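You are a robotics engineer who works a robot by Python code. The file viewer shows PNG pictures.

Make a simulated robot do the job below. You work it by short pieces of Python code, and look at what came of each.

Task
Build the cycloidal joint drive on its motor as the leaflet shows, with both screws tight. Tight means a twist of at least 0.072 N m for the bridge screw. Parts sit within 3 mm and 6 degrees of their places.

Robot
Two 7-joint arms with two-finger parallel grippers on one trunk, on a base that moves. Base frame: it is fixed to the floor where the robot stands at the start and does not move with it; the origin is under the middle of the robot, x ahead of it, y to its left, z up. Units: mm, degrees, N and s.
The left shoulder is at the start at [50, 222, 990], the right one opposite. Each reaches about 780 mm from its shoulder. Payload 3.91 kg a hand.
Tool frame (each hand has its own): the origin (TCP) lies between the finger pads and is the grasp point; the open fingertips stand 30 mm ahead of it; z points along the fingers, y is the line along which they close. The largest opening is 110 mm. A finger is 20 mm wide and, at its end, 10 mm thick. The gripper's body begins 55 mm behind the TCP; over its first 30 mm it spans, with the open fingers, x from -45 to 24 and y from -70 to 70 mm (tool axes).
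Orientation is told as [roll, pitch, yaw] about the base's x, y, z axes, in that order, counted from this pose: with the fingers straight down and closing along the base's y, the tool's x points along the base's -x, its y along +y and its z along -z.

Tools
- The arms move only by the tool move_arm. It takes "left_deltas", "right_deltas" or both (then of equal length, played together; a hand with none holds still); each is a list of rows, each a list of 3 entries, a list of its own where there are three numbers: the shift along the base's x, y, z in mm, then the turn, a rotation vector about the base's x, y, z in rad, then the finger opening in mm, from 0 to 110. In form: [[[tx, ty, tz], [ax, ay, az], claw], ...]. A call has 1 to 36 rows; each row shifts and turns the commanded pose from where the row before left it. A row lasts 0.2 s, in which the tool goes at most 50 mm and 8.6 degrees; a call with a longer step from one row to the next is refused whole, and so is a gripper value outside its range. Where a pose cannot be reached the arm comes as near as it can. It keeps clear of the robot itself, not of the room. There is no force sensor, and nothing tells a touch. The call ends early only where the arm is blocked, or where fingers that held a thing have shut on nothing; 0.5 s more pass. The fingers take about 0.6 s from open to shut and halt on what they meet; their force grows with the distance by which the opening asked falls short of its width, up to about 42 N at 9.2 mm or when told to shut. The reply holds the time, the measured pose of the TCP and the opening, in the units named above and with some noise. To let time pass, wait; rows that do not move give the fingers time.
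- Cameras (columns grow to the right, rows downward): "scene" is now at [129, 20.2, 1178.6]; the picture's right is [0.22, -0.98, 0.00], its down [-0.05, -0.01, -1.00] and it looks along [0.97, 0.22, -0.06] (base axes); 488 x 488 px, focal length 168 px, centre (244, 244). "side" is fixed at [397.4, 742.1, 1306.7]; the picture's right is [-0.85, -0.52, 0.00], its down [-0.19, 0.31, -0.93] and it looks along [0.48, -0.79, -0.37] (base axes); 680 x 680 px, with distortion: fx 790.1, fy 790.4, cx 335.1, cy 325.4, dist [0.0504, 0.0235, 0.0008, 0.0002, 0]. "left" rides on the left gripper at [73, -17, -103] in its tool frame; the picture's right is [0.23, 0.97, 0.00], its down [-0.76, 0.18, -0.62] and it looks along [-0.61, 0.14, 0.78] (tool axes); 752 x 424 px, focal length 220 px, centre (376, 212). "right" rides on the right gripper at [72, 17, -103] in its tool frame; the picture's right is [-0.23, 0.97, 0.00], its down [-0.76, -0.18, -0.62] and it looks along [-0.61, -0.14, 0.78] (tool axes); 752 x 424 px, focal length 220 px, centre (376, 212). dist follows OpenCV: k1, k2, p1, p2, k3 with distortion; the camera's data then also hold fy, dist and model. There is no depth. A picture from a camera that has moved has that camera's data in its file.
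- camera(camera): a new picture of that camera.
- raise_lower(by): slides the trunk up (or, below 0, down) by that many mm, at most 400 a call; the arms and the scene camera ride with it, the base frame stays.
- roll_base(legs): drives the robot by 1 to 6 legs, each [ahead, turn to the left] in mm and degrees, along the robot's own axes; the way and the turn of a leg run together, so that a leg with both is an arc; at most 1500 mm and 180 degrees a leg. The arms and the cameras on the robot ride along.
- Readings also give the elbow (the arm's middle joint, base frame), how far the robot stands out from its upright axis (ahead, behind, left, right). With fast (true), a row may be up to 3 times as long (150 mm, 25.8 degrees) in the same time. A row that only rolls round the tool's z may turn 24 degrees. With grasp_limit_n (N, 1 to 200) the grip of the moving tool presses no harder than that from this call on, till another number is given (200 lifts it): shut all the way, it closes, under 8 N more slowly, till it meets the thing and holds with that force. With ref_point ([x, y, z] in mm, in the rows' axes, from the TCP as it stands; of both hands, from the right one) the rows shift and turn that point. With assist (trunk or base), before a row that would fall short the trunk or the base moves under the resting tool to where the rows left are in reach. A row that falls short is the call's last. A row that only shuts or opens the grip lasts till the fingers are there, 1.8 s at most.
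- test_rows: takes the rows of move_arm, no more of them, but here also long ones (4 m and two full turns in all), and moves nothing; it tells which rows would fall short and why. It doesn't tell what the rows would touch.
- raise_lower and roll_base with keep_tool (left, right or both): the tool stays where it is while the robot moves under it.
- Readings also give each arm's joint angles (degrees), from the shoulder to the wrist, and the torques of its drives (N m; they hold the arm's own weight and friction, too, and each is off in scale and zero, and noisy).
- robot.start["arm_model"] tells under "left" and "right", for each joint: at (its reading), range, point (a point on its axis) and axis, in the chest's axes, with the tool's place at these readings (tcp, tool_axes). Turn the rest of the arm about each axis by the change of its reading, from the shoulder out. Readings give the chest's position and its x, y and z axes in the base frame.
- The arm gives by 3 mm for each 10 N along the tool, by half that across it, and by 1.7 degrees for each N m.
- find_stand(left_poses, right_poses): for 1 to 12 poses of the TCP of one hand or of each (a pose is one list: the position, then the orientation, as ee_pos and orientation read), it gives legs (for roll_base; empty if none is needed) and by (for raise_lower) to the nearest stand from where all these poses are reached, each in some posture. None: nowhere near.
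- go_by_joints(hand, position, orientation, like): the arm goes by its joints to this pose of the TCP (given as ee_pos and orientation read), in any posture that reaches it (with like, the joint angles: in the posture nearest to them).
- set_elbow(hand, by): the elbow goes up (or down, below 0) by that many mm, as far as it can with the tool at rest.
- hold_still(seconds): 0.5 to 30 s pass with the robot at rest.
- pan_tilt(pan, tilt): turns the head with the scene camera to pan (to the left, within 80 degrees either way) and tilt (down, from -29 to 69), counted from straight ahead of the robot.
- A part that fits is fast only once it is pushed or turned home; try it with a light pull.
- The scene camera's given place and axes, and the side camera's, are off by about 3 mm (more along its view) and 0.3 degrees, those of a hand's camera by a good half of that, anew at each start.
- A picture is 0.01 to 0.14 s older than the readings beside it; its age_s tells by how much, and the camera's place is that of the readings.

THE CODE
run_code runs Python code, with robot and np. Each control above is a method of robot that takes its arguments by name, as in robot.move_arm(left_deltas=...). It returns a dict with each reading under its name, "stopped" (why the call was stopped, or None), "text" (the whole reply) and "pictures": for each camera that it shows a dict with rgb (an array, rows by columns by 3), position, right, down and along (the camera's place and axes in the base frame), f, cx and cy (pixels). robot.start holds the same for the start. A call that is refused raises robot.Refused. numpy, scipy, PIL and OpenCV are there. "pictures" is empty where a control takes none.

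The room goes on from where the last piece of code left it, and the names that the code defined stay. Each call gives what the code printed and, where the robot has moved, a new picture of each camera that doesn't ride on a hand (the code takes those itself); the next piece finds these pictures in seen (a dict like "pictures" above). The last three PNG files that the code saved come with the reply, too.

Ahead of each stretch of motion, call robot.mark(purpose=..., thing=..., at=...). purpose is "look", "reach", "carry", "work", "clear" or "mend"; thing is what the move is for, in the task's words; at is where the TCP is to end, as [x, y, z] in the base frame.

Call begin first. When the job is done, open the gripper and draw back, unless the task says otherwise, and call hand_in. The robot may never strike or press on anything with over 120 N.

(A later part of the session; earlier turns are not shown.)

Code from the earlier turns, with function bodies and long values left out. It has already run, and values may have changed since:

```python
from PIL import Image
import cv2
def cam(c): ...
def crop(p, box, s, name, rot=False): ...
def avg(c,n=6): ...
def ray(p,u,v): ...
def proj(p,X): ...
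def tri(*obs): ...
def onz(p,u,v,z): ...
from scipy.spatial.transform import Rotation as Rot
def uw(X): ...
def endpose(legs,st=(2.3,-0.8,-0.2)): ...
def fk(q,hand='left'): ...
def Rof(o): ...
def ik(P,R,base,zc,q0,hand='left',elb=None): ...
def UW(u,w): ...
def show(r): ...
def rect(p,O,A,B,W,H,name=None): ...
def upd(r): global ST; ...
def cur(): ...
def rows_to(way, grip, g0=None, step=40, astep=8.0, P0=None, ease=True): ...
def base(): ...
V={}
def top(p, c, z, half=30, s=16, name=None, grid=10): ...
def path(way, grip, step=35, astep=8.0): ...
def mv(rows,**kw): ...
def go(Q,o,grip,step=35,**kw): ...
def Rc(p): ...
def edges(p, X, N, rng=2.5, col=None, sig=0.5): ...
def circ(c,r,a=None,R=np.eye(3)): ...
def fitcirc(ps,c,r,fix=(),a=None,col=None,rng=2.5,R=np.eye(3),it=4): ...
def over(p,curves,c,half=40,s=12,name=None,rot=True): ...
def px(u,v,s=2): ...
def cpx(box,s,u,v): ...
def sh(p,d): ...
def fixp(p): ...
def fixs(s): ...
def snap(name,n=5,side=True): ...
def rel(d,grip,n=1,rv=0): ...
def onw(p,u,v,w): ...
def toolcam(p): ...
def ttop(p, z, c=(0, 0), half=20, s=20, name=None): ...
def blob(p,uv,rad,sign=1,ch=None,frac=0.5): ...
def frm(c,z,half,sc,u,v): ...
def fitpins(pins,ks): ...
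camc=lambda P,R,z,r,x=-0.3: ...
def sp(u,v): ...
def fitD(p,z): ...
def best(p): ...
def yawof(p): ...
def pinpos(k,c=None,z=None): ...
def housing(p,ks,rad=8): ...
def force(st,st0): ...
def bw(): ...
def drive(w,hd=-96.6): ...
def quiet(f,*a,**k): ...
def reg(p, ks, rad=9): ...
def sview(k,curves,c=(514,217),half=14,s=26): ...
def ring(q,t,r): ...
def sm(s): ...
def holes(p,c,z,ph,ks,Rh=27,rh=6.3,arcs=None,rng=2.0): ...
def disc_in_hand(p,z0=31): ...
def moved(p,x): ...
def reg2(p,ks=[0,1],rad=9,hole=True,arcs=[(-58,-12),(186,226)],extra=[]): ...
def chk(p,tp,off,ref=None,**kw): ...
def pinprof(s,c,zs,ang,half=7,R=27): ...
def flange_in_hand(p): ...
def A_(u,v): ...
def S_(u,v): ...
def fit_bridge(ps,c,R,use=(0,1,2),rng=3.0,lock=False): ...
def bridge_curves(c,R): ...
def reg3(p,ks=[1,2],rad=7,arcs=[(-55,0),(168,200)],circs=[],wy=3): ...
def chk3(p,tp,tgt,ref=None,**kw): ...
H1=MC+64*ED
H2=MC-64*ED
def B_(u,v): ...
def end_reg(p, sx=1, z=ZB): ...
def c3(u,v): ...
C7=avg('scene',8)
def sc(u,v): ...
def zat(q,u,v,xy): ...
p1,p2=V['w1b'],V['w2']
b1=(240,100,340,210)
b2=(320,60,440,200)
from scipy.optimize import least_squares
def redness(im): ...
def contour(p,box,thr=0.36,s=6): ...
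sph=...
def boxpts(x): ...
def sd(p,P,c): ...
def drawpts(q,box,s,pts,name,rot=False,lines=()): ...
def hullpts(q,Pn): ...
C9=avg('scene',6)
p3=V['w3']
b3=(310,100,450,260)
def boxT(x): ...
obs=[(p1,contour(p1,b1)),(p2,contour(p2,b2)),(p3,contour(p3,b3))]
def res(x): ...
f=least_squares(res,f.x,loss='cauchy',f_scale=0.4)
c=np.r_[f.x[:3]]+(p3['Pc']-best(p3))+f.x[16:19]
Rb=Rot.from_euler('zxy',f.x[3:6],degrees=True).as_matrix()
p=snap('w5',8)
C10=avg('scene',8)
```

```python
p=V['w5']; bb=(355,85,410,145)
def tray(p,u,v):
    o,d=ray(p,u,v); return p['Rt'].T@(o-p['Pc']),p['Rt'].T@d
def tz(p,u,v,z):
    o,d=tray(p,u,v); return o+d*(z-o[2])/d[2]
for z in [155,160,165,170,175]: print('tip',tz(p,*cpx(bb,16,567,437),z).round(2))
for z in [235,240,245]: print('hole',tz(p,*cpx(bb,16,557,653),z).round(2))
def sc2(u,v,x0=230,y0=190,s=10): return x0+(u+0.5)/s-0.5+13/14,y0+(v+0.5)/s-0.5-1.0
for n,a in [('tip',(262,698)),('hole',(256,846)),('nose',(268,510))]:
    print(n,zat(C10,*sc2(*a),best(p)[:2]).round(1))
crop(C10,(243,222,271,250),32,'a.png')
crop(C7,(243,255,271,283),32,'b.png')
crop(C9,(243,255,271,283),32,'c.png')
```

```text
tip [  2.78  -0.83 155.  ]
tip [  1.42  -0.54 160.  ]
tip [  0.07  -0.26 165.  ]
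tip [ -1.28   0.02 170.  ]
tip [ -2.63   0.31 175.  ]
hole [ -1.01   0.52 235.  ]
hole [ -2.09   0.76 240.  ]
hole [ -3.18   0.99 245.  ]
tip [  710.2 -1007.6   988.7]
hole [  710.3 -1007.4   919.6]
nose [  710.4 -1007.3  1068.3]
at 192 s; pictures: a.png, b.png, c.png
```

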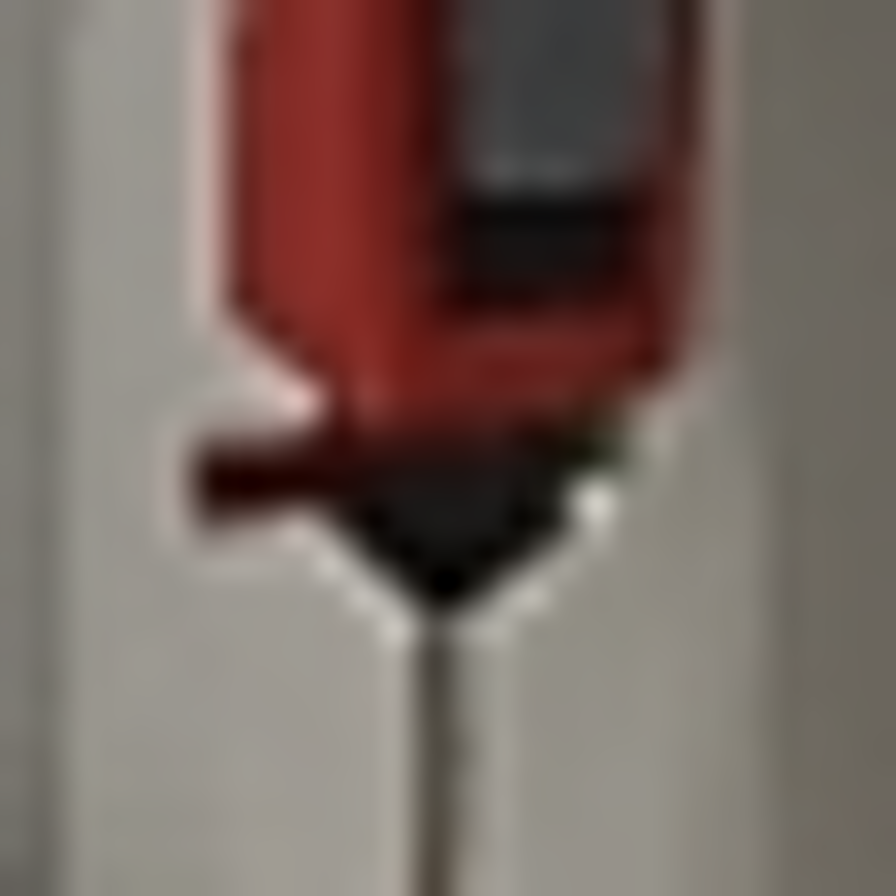

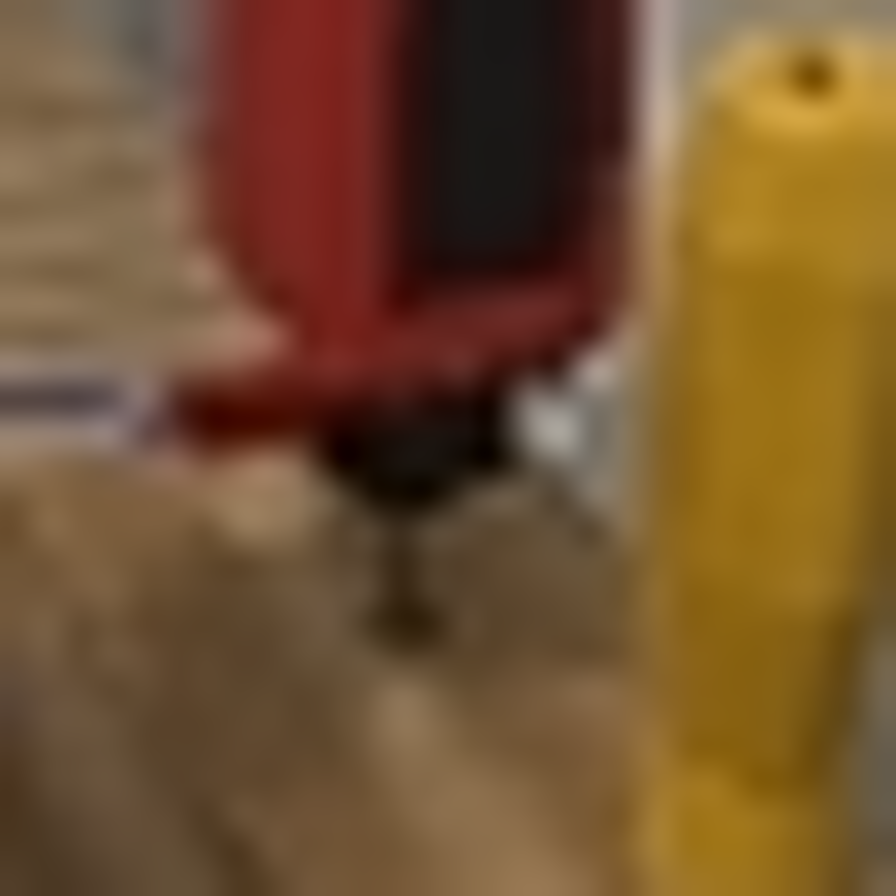

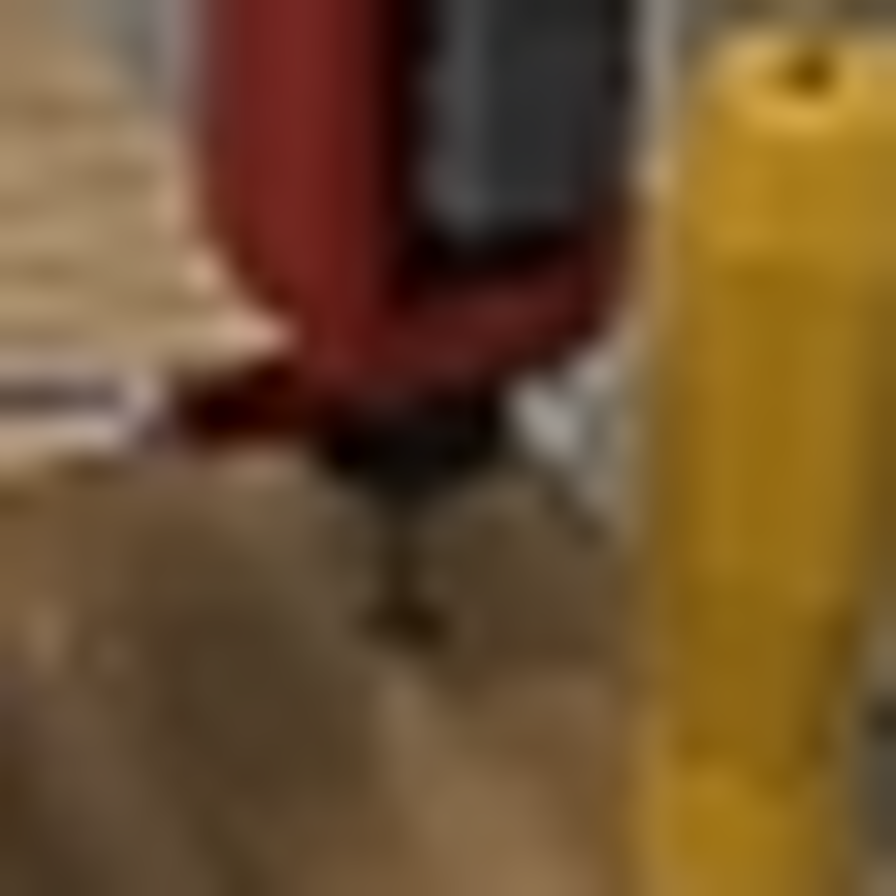

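```python
TIP=np.array([-1.5,0.05,171.0])
RT0=Rof([0,0,-96.0]); print(RT0@TIP, H1,H2)
T1=np.r_[H1[:2],974]-RT0@TIP; T2=np.r_[H2[:2],974]-RT0@TIP
way=[(np.r_[UW(852,-890),1160],-96.0),(np.r_[UW(895,-800),1160],-96.0),(np.r_[UW(925,-660),1157],-96.0),(T1,-96.0)]
rows=path(way,0,36)
print(len(rows),T1)
print(robot.test_rows(left_deltas=rows+rel([0,0,-30],0,1)+rel([0,0,40],0,1)+rel(T2-T1,0,4)+rel([0,0,-40],0,1))['text'])
```

```text
[  -0.11   -1.5  -171.  ] [ 853.83 -720.05] [ 875.77 -593.95]
11 [ 853.94 -718.56 1145.  ]
every row is in reach
at 192 s; pictures: scene, side
```

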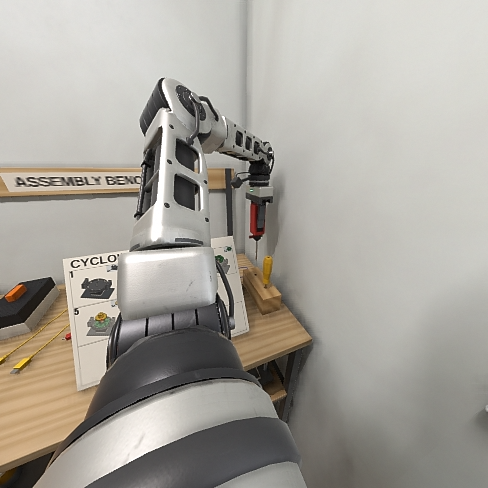

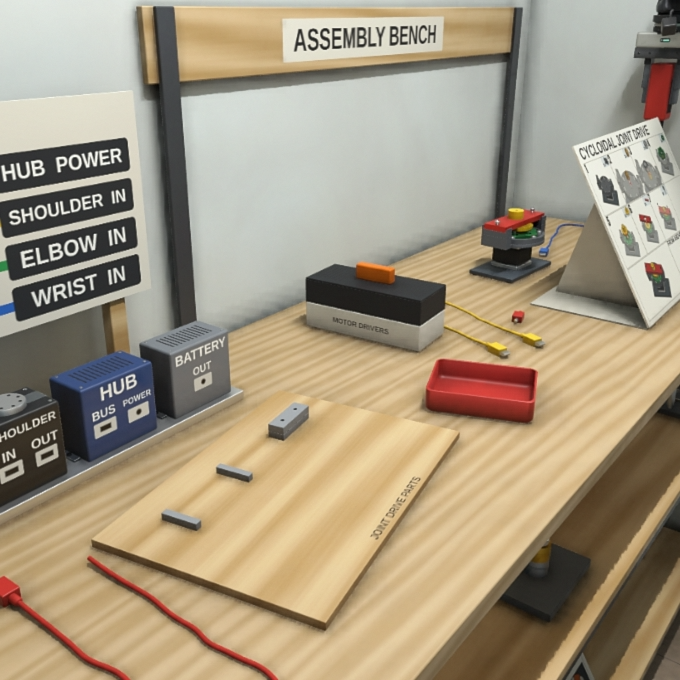

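```python
S_before=fixs(avg('side',12))
mv(rows)
p=snap('x1',10)
crop(p,(0,0,752,424),2,'a.png',True)
crop(p,(355,85,410,145),16,'b.png',True)
crop(p['side'],(475,120,565,250),8,'c.png')
```

```text
stop: None t 194.5 P [854.6, -718.7, 1144.1] o [0.2, 0.0, -95.9] g 41.8 
   q [34.6, 138.4, -76.3, 61.8, -43.0, 86.6, 107.8] tq [-4.65, 11.68, 4.94, -3.4, -0.05, 0.15, 0.01] elb [585.0, -615.5, 1336.9] chest [147.5, -628.6, 1160.9]
x1 TCP by camera [ 854.75 -716.72 1145.24] read [ 854.6 -718.7 1144.1] by joints [ 856.02 -717.1  1143.63] rpy [  0.14   0.01 -96.02]
at 194 s; pictures: scene, side, a.png, b.png, c.png
```

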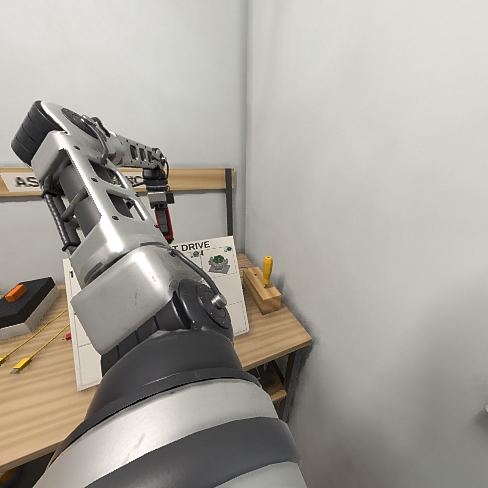

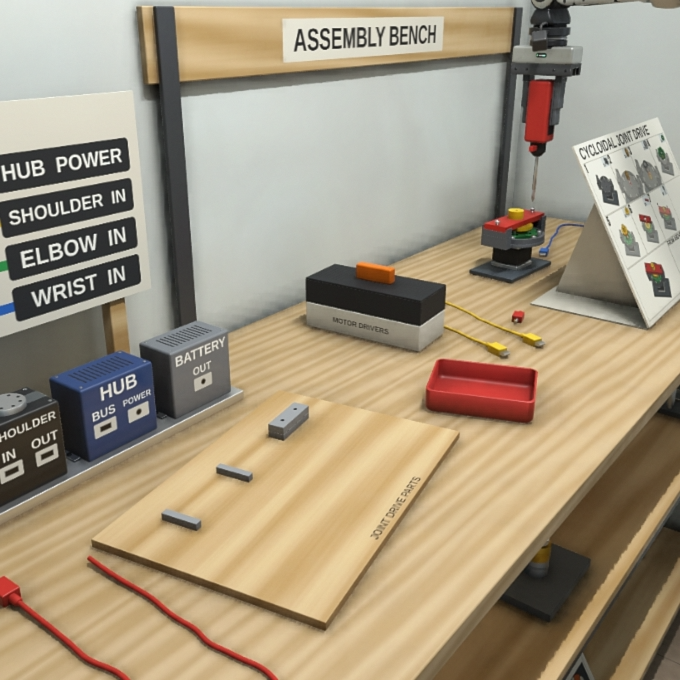

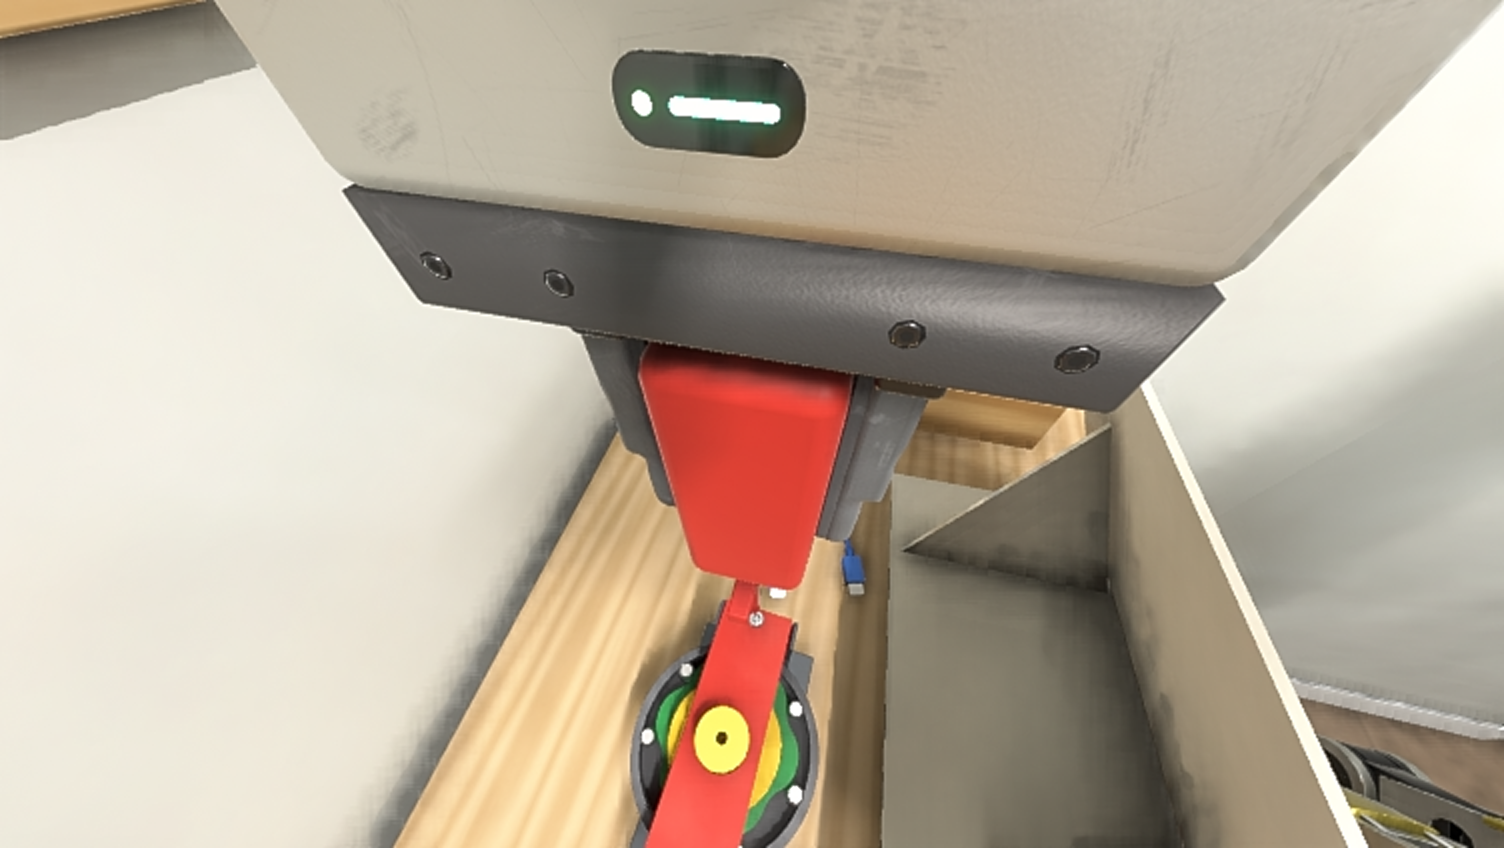

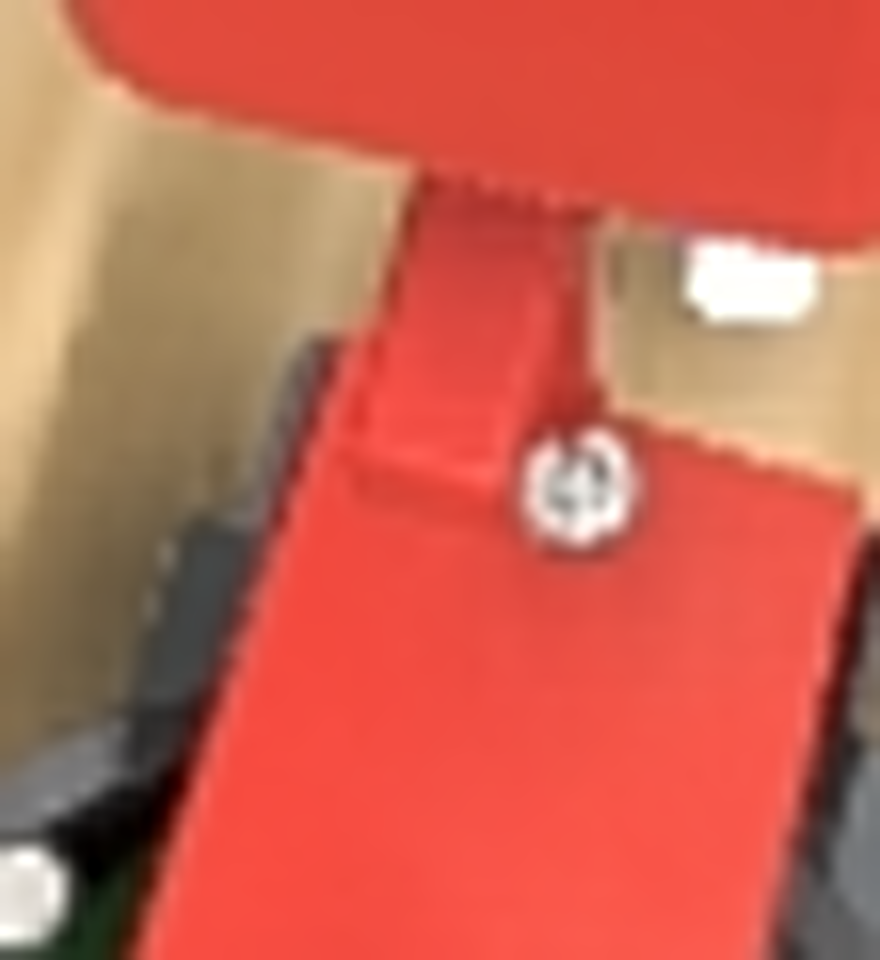

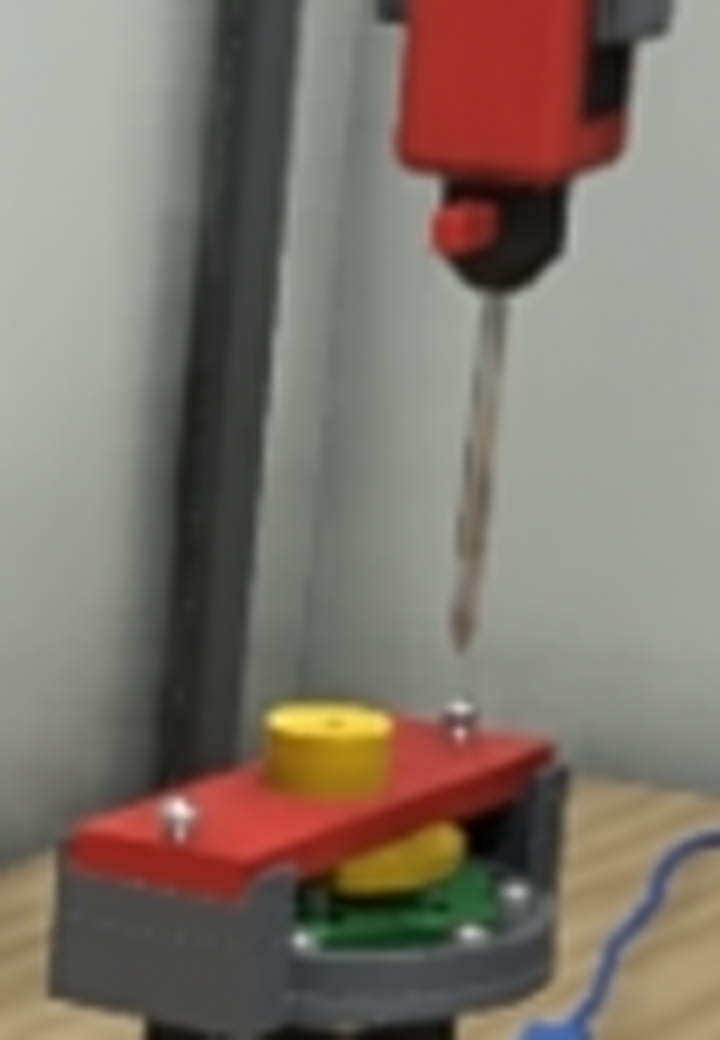

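```python
p=V['x1']; s=p['side']; P=best(p)
def spx(u,v,x0=475,y0=120,k=8): return x0+(u+0.5)/k-0.5,y0+(v+0.5)/k-0.5
for n,a in [('nose',(495,298)),('tip',(461,656)),('headtop',(460.5,707)),('head',(459.5,718)),('foot',(458,741))]:
    print(n,zat(s,*spx(*a),H1).round(2))
print('H2 top',zat(s,*spx(181,803),H2).round(2),zat(s,*spx(178,840),H2).round(2))
print('tip',tz(p,*cpx(bb,16,568,437),172.7).round(2),'head',tz(p,*cpx(bb,16,577,486),185.3+1).round(2))
print('head world',onz(p,*cpx(bb,16,577,486),958+p['Pc'][2]-P[2]).round(2),'hub',onz(p,*px(721.5,738),966.3+p['Pc'][2]-P[2]).round(2))
crop(s,(520,185,545,220),28,'c.png')
crop(V['w5'],(365,107,385,132),36,'a.png',True)
crop(p,(365,107,385,132),36,'b.png',True)
```

```text
nose [ 855.62 -719.49 1052.84]
tip [ 855.51 -719.53  968.86]
headtop [ 854.55 -719.83  956.64]
head [ 854.54 -719.83  953.99]
foot [ 854.39 -719.88  948.43]
H2 top [ 876.35 -593.74  957.69] [ 876.37 -593.73  949.21]
tip [ -2.03   0.11 172.7 ] head [ -2.35  -0.6  186.3 ]
head world [ 854.36 -719.02  958.92] hub [ 865.07 -656.57  967.22]
at 194 s; pictures: c.png, a.png, b.png
```

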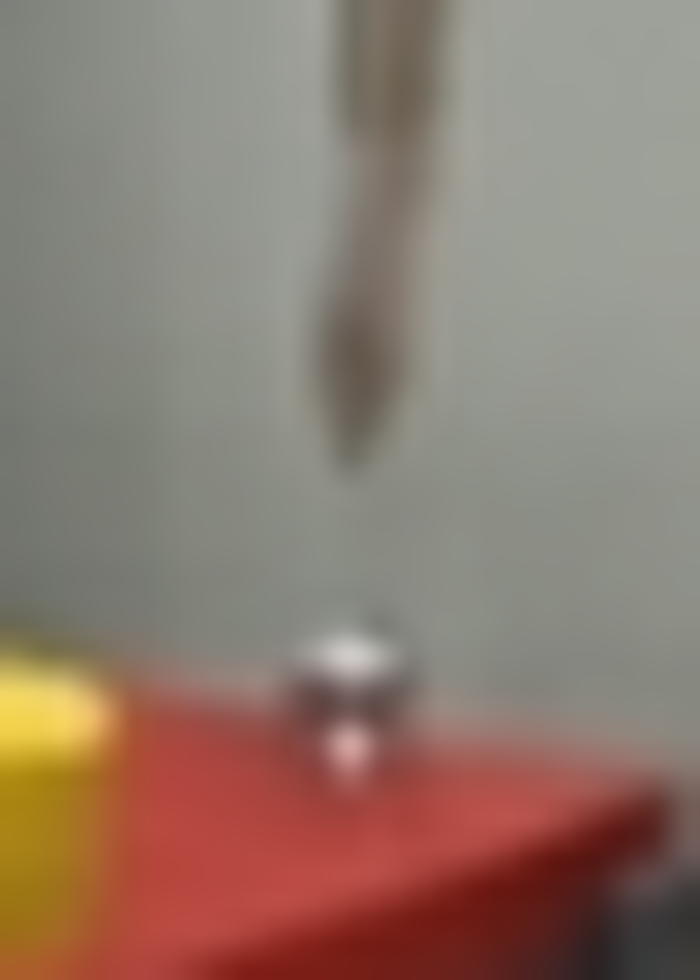

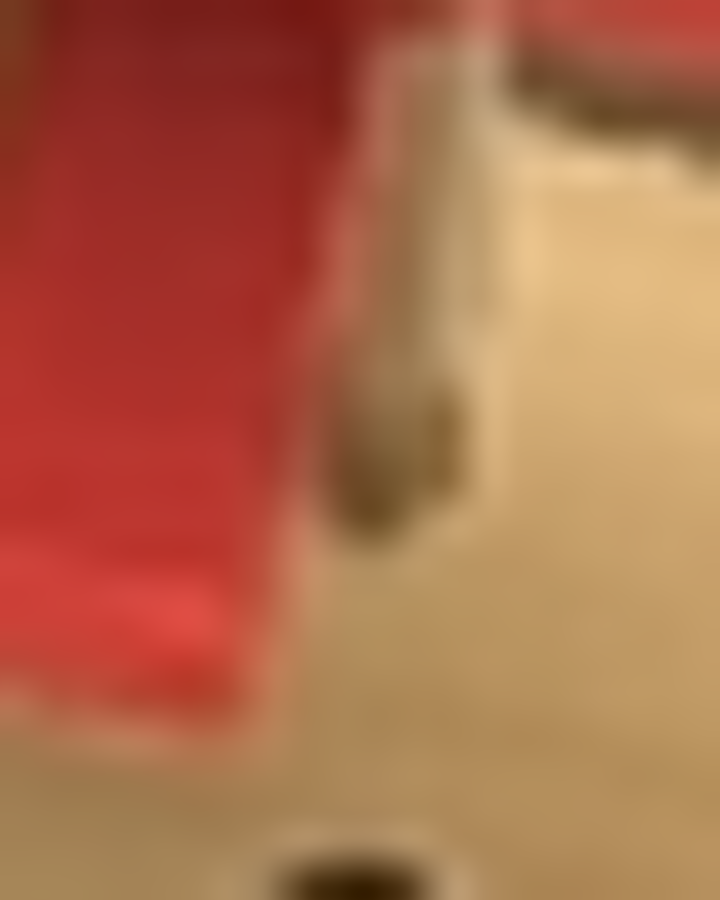

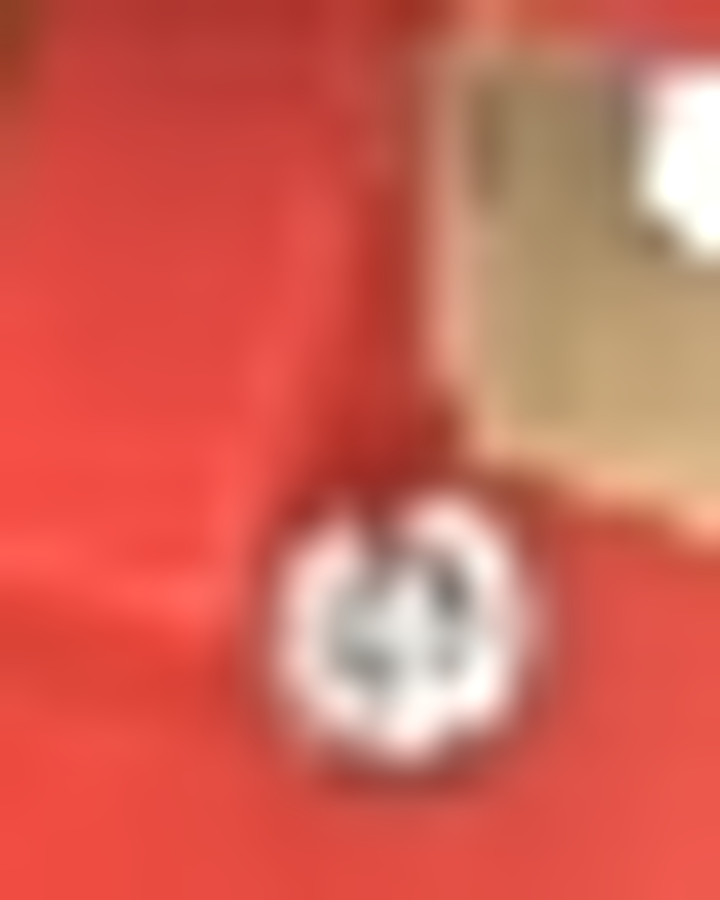

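```python
def look(name,H=0):
    p=snap(name,10)
    sb=(520,185,545,220) if H==0 else (485,197,510,232)
    a=cv2.resize(p['side']['rgb'][sb[1]:sb[3],sb[0]:sb[2]],None,fx=24,fy=24,interpolation=cv2.INTER_CUBIC)
    b=cv2.resize(p['rgb'][102:137,362:387],None,fx=24,fy=24,interpolation=cv2.INTER_CUBIC)[::-1,::-1]
    Image.fromarray(np.hstack([a,b])).save('a.png')
    return p
robot.mark(purpose='work',thing='far bridge screw',at=[854.2,-717.5,1118])
mv(rel([-0.9,0,-7],0,1)+rel([0,0,-5],0,1))
p=look('x2'); print(force(p['st'],V['x1']['st']))
```

```text
stop: None t 195.9 P [853.0, -716.5, 1133.6] o [0.1, 0.0, -96.0] g 41.8 
   q [35.3, 138.4, -77.4, 63.6, -43.2, 84.8, 108.3] tq [-3.95, 12.08, 4.71, -3.75, 0.01, 0.2, -0.04] elb [584.2, -611.5, 1333.0] chest [147.4, -628.5, 1160.9]
x2 TCP by camera [ 854.25 -717.75 1135.43] read [ 853.  -716.5 1133.6] by joints [ 855.13 -717.2  1133.05] rpy [ -0.    -0.1  -95.89]
[ 0.26 -0.1  -0.66]
at 196 s; pictures: scene, side, a.png
```

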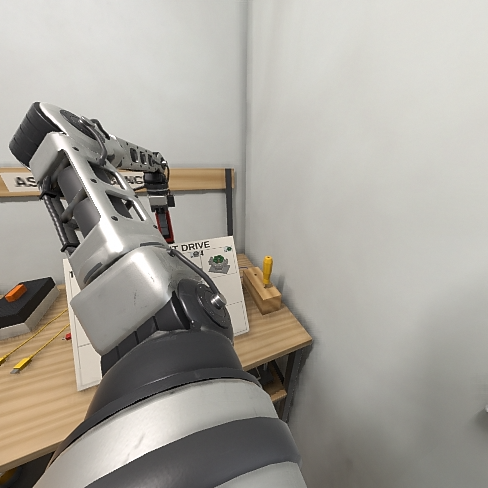

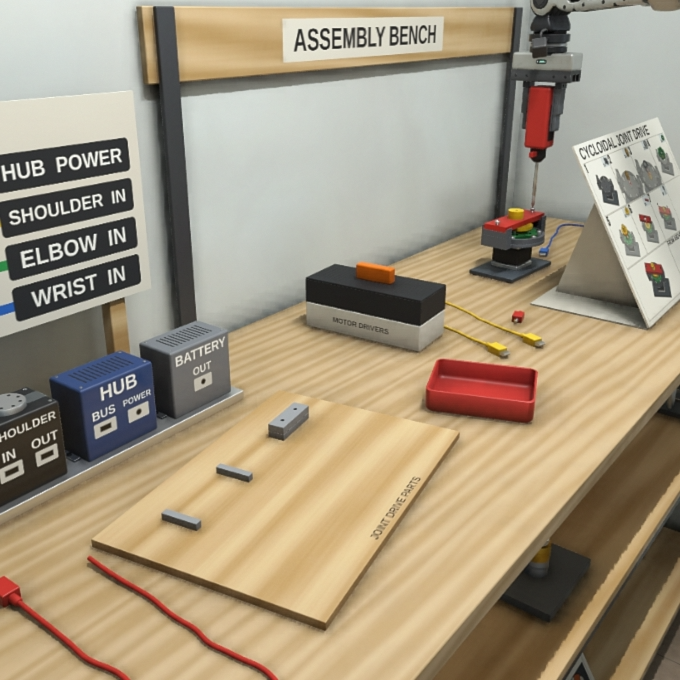

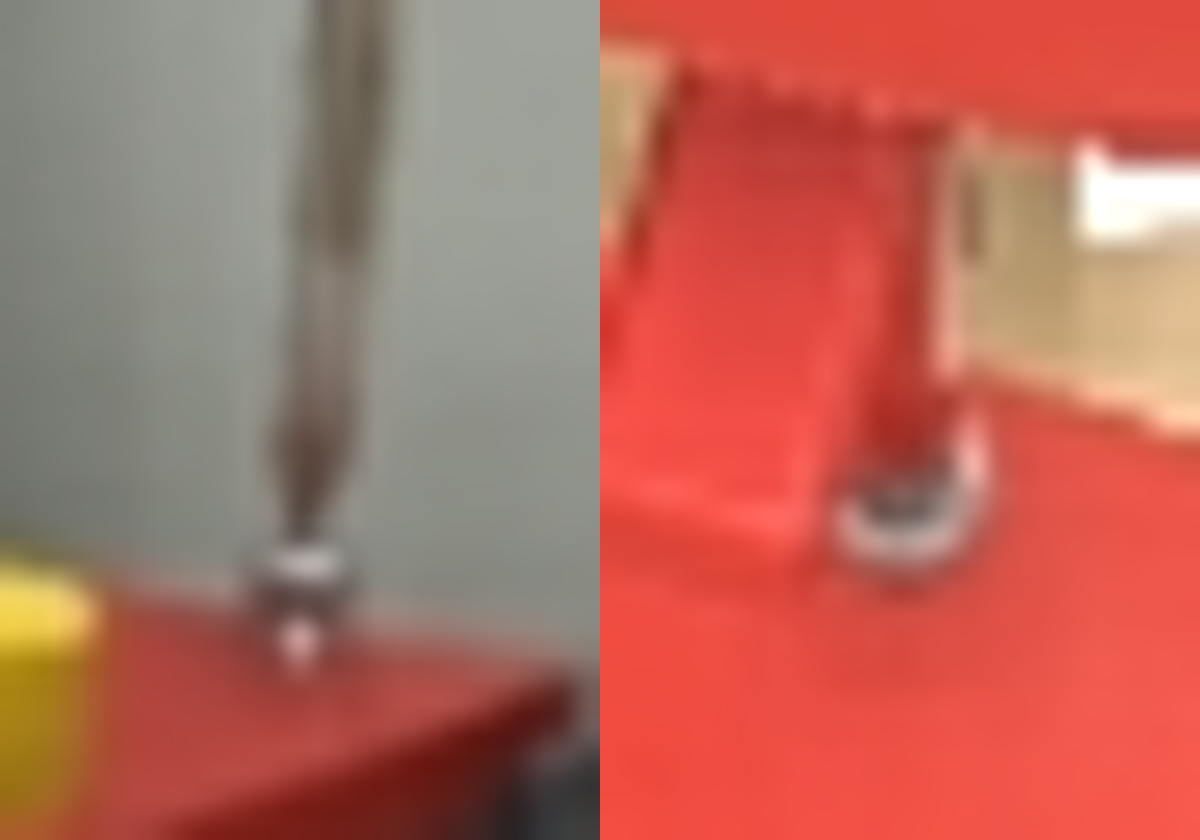

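```python
mv(rel([0,0.4,-2],0,1)+rel([0,0,-6],0,3))
p=look('x3'); print(force(p['st'],V['x2']['st']))
```

```text
stop: None t 196.9 P [854.9, -717.4, 1128.2] o [0.3, 0.0, -95.9] g 41.8 
   q [35.8, 138.4, -78.0, 64.4, -43.4, 83.8, 108.5] tq [-3.85, 9.05, 2.84, -1.61, -0.22, 0.4, -0.01] elb [583.6, -612.2, 1334.4] chest [145.3, -628.4, 1161.0]
x3 TCP by camera [ 853.55 -717.85 1128.49] read [ 854.9 -717.4 1128.2] by joints [ 853.32 -716.65 1128.62] rpy [  0.28  -0.18 -95.84]
[ 0.54 -1.33  8.92]
at 207 s; pictures: scene, side, a.png
```

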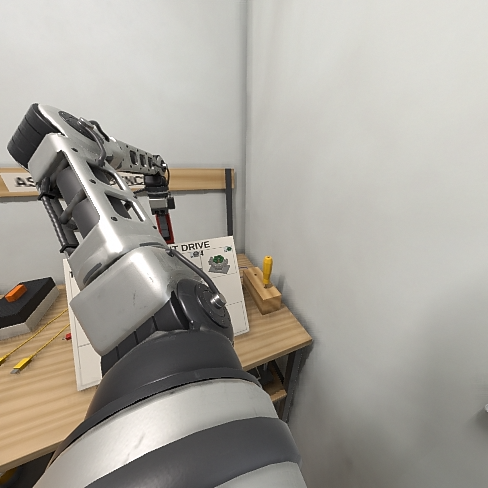

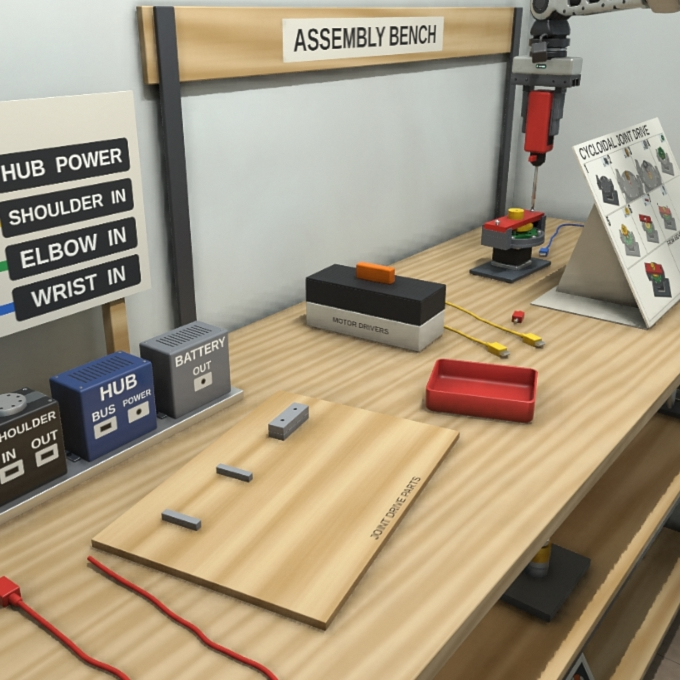

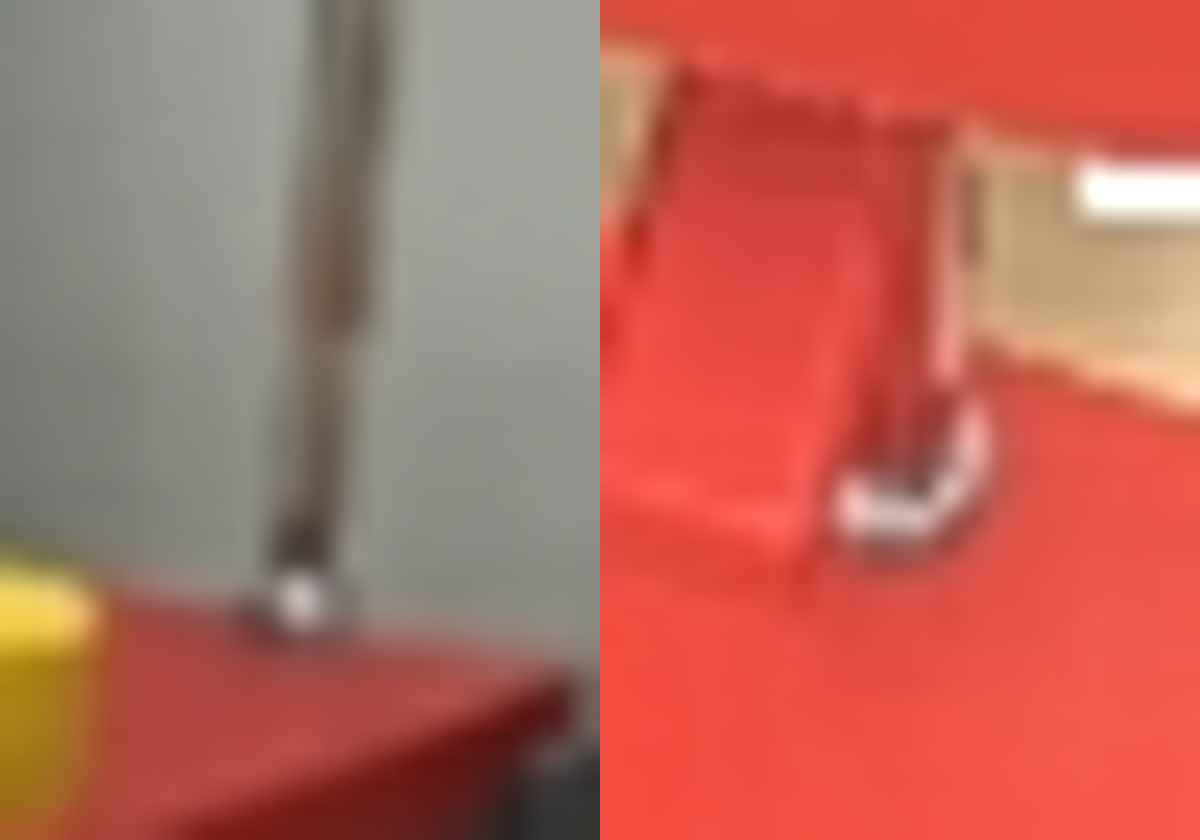

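```python
r1=robot.camera(camera='side'); r2=robot.camera(camera='left')
print(r1['text'][:600]); print(r2.keys()); print(r1.get('time_s'),r2.get('time_s'))
def pair(sp,hp,H=0,k=24):
    sb=(520,185,545,220) if H==0 else (485,197,510,232)
    a=cv2.resize(sp['rgb'][sb[1]:sb[3],sb[0]:sb[2]],None,fx=k,fy=k,interpolation=cv2.INTER_CUBIC)
    b=cv2.resize(hp['rgb'][102:137,362:387],None,fx=k,fy=k,interpolation=cv2.INTER_CUBIC)[::-1,::-1]
    return np.hstack([a,b])
Image.fromarray(pair(r1['pictures']['side'],r2['pictures']['left'])).save('a.png')
```

```text
taken
dict_keys(['stopped', 'text', 'taken', 'pictures'])
None None
at 207 s; pictures: a.png
```

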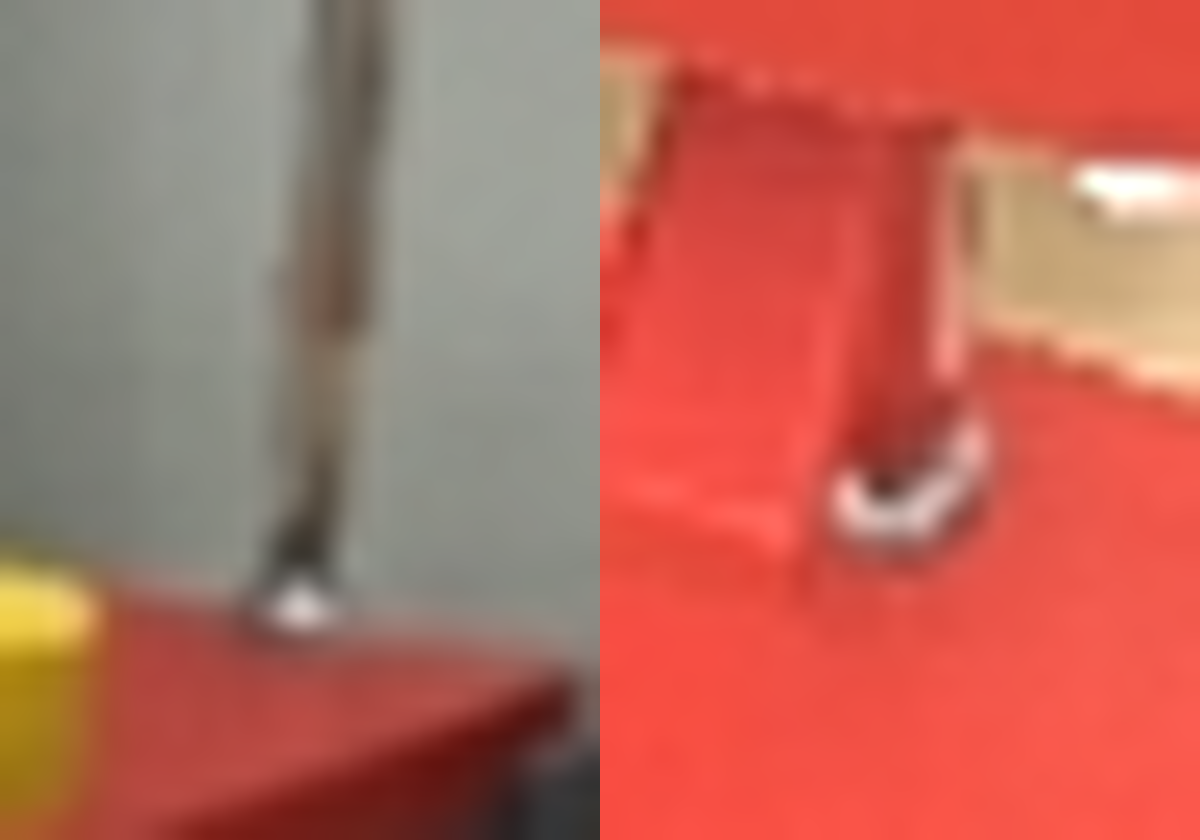

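```python
pa=avg('left',8); sa=avg('side',10)
r=mv(rel([0,0,-7],0,4))
print(force(r,V['x2']['st']))
seq=[pair(sa,pa,k=12)]
for i in range(3):
    seq.append(pair(cam('side'),cam('left'),k=12))
Image.fromarray(np.vstack([np.hstack(seq[:2]),np.hstack(seq[2:])])).save('a.png')
```

```text
stop: None t 208.4 P [852.0, -717.0, 1125.6] o [0.6, -0.3, -95.9] g 41.8 
   q [37.5, 138.4, -77.8, 65.4, -45.1, 83.5, 109.5] tq [-3.55, 5.78, 1.47, -0.37, -0.13, 0.25, -0.05] elb [586.6, -602.9, 1330.7] chest [144.0, -630.3, 1162.2]
[-0.17 -0.55 16.47]
at 209 s; pictures: scene, side, a.png
```

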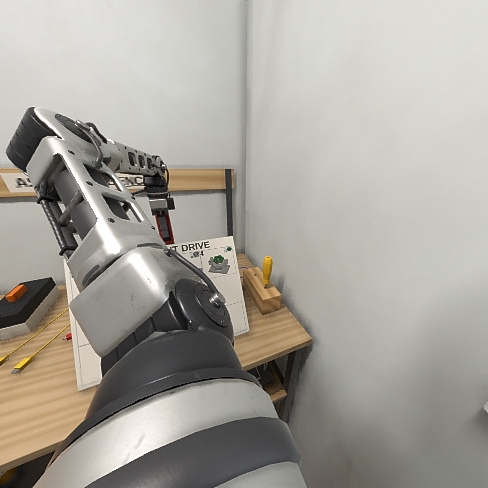

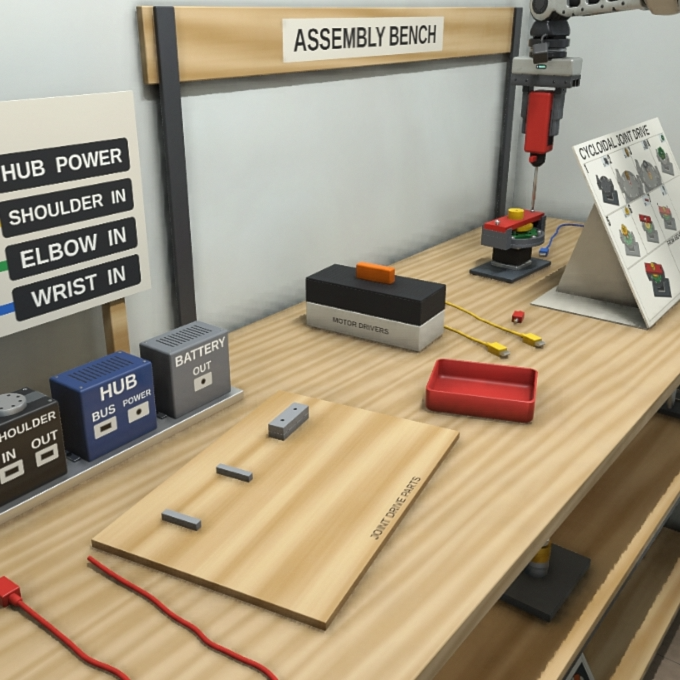

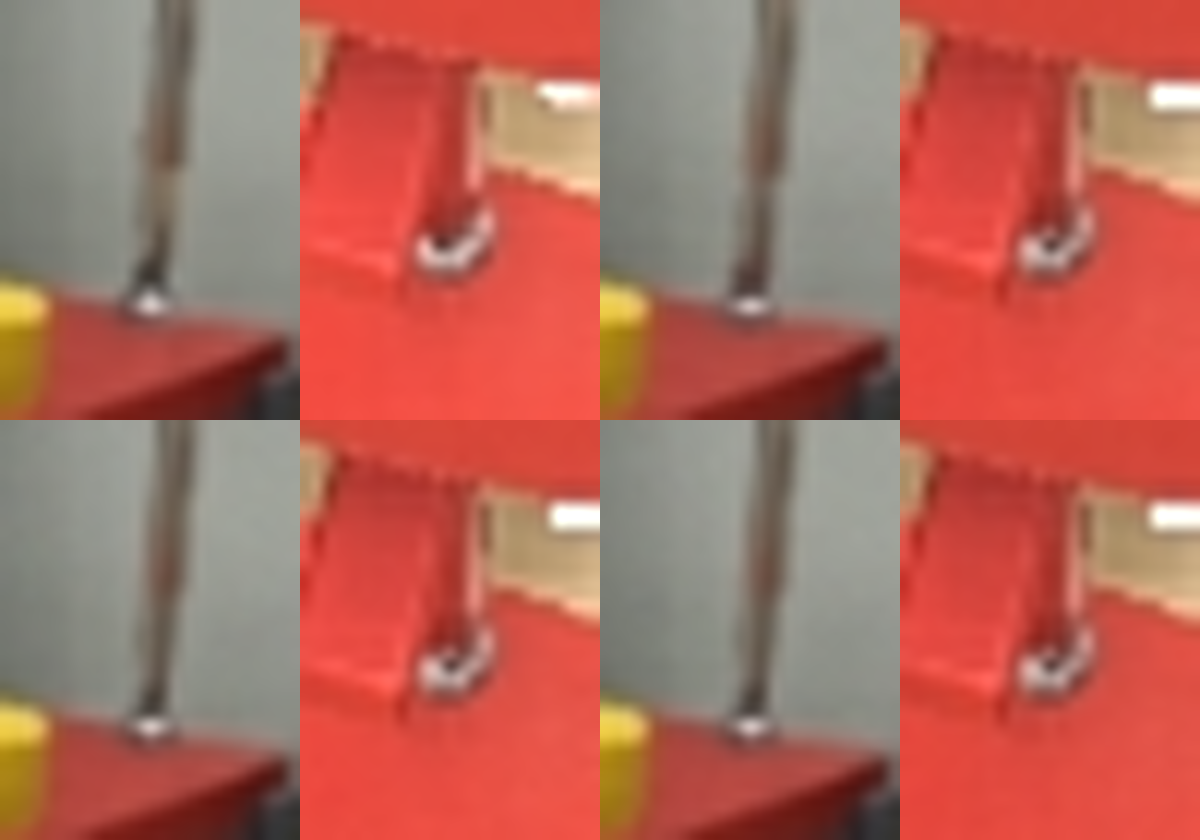

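```python
pb=avg('left',8); sb_=avg('side',10)
for i in range(3):
    r=upd(robot.hold_still(seconds=0.5)); print(r['time_s'],r['left_ee_pos'],r['left_orientation'],r['left_joint torques'],force(r,V['x2']['st']))
p=snap('x4',10)
Image.fromarray(np.vstack([np.hstack([pair(V['x2']['side'],V['x2'],k=14),pair(sa,pa,k=14)]),np.hstack([pair(sb_,pb,k=14),pair(p['side'],p,k=14)])])).save('a.png')
crop(p,(0,0,752,424),2,'b.png',True)
crop(p['side'],(475,80,585,250),6,'c.png')
```

```text
209.7 [852.3, -716.6, 1125.5] [0.5, -0.4, -94.7] [-4.34, 6.13, 2.23, 0.22, -0.3, 0.32, -0.57] [ 0.08 -0.88 15.75]
210.2 [852.2, -716.8, 1125.5] [0.5, -0.3, -94.8] [-3.94, 6.19, 2.08, 0.0, -0.27, 0.37, -0.51] [ 0.3  -0.98 15.53]
210.7 [852.2, -716.8, 1125.5] [0.5, -0.2, -95.1] [-3.82, 6.11, 1.96, -0.19, -0.27, 0.33, -0.44] [ 0.06 -1.01 15.61]
x4 TCP by camera [ 852.14 -714.72 1126.31] read [ 852.2 -716.8 1125.5] by joints [ 851.78 -717.88 1126.06] rpy [  0.55  -0.27 -95.15]
at 211 s; pictures: scene, side, a.png, b.png, c.png
```

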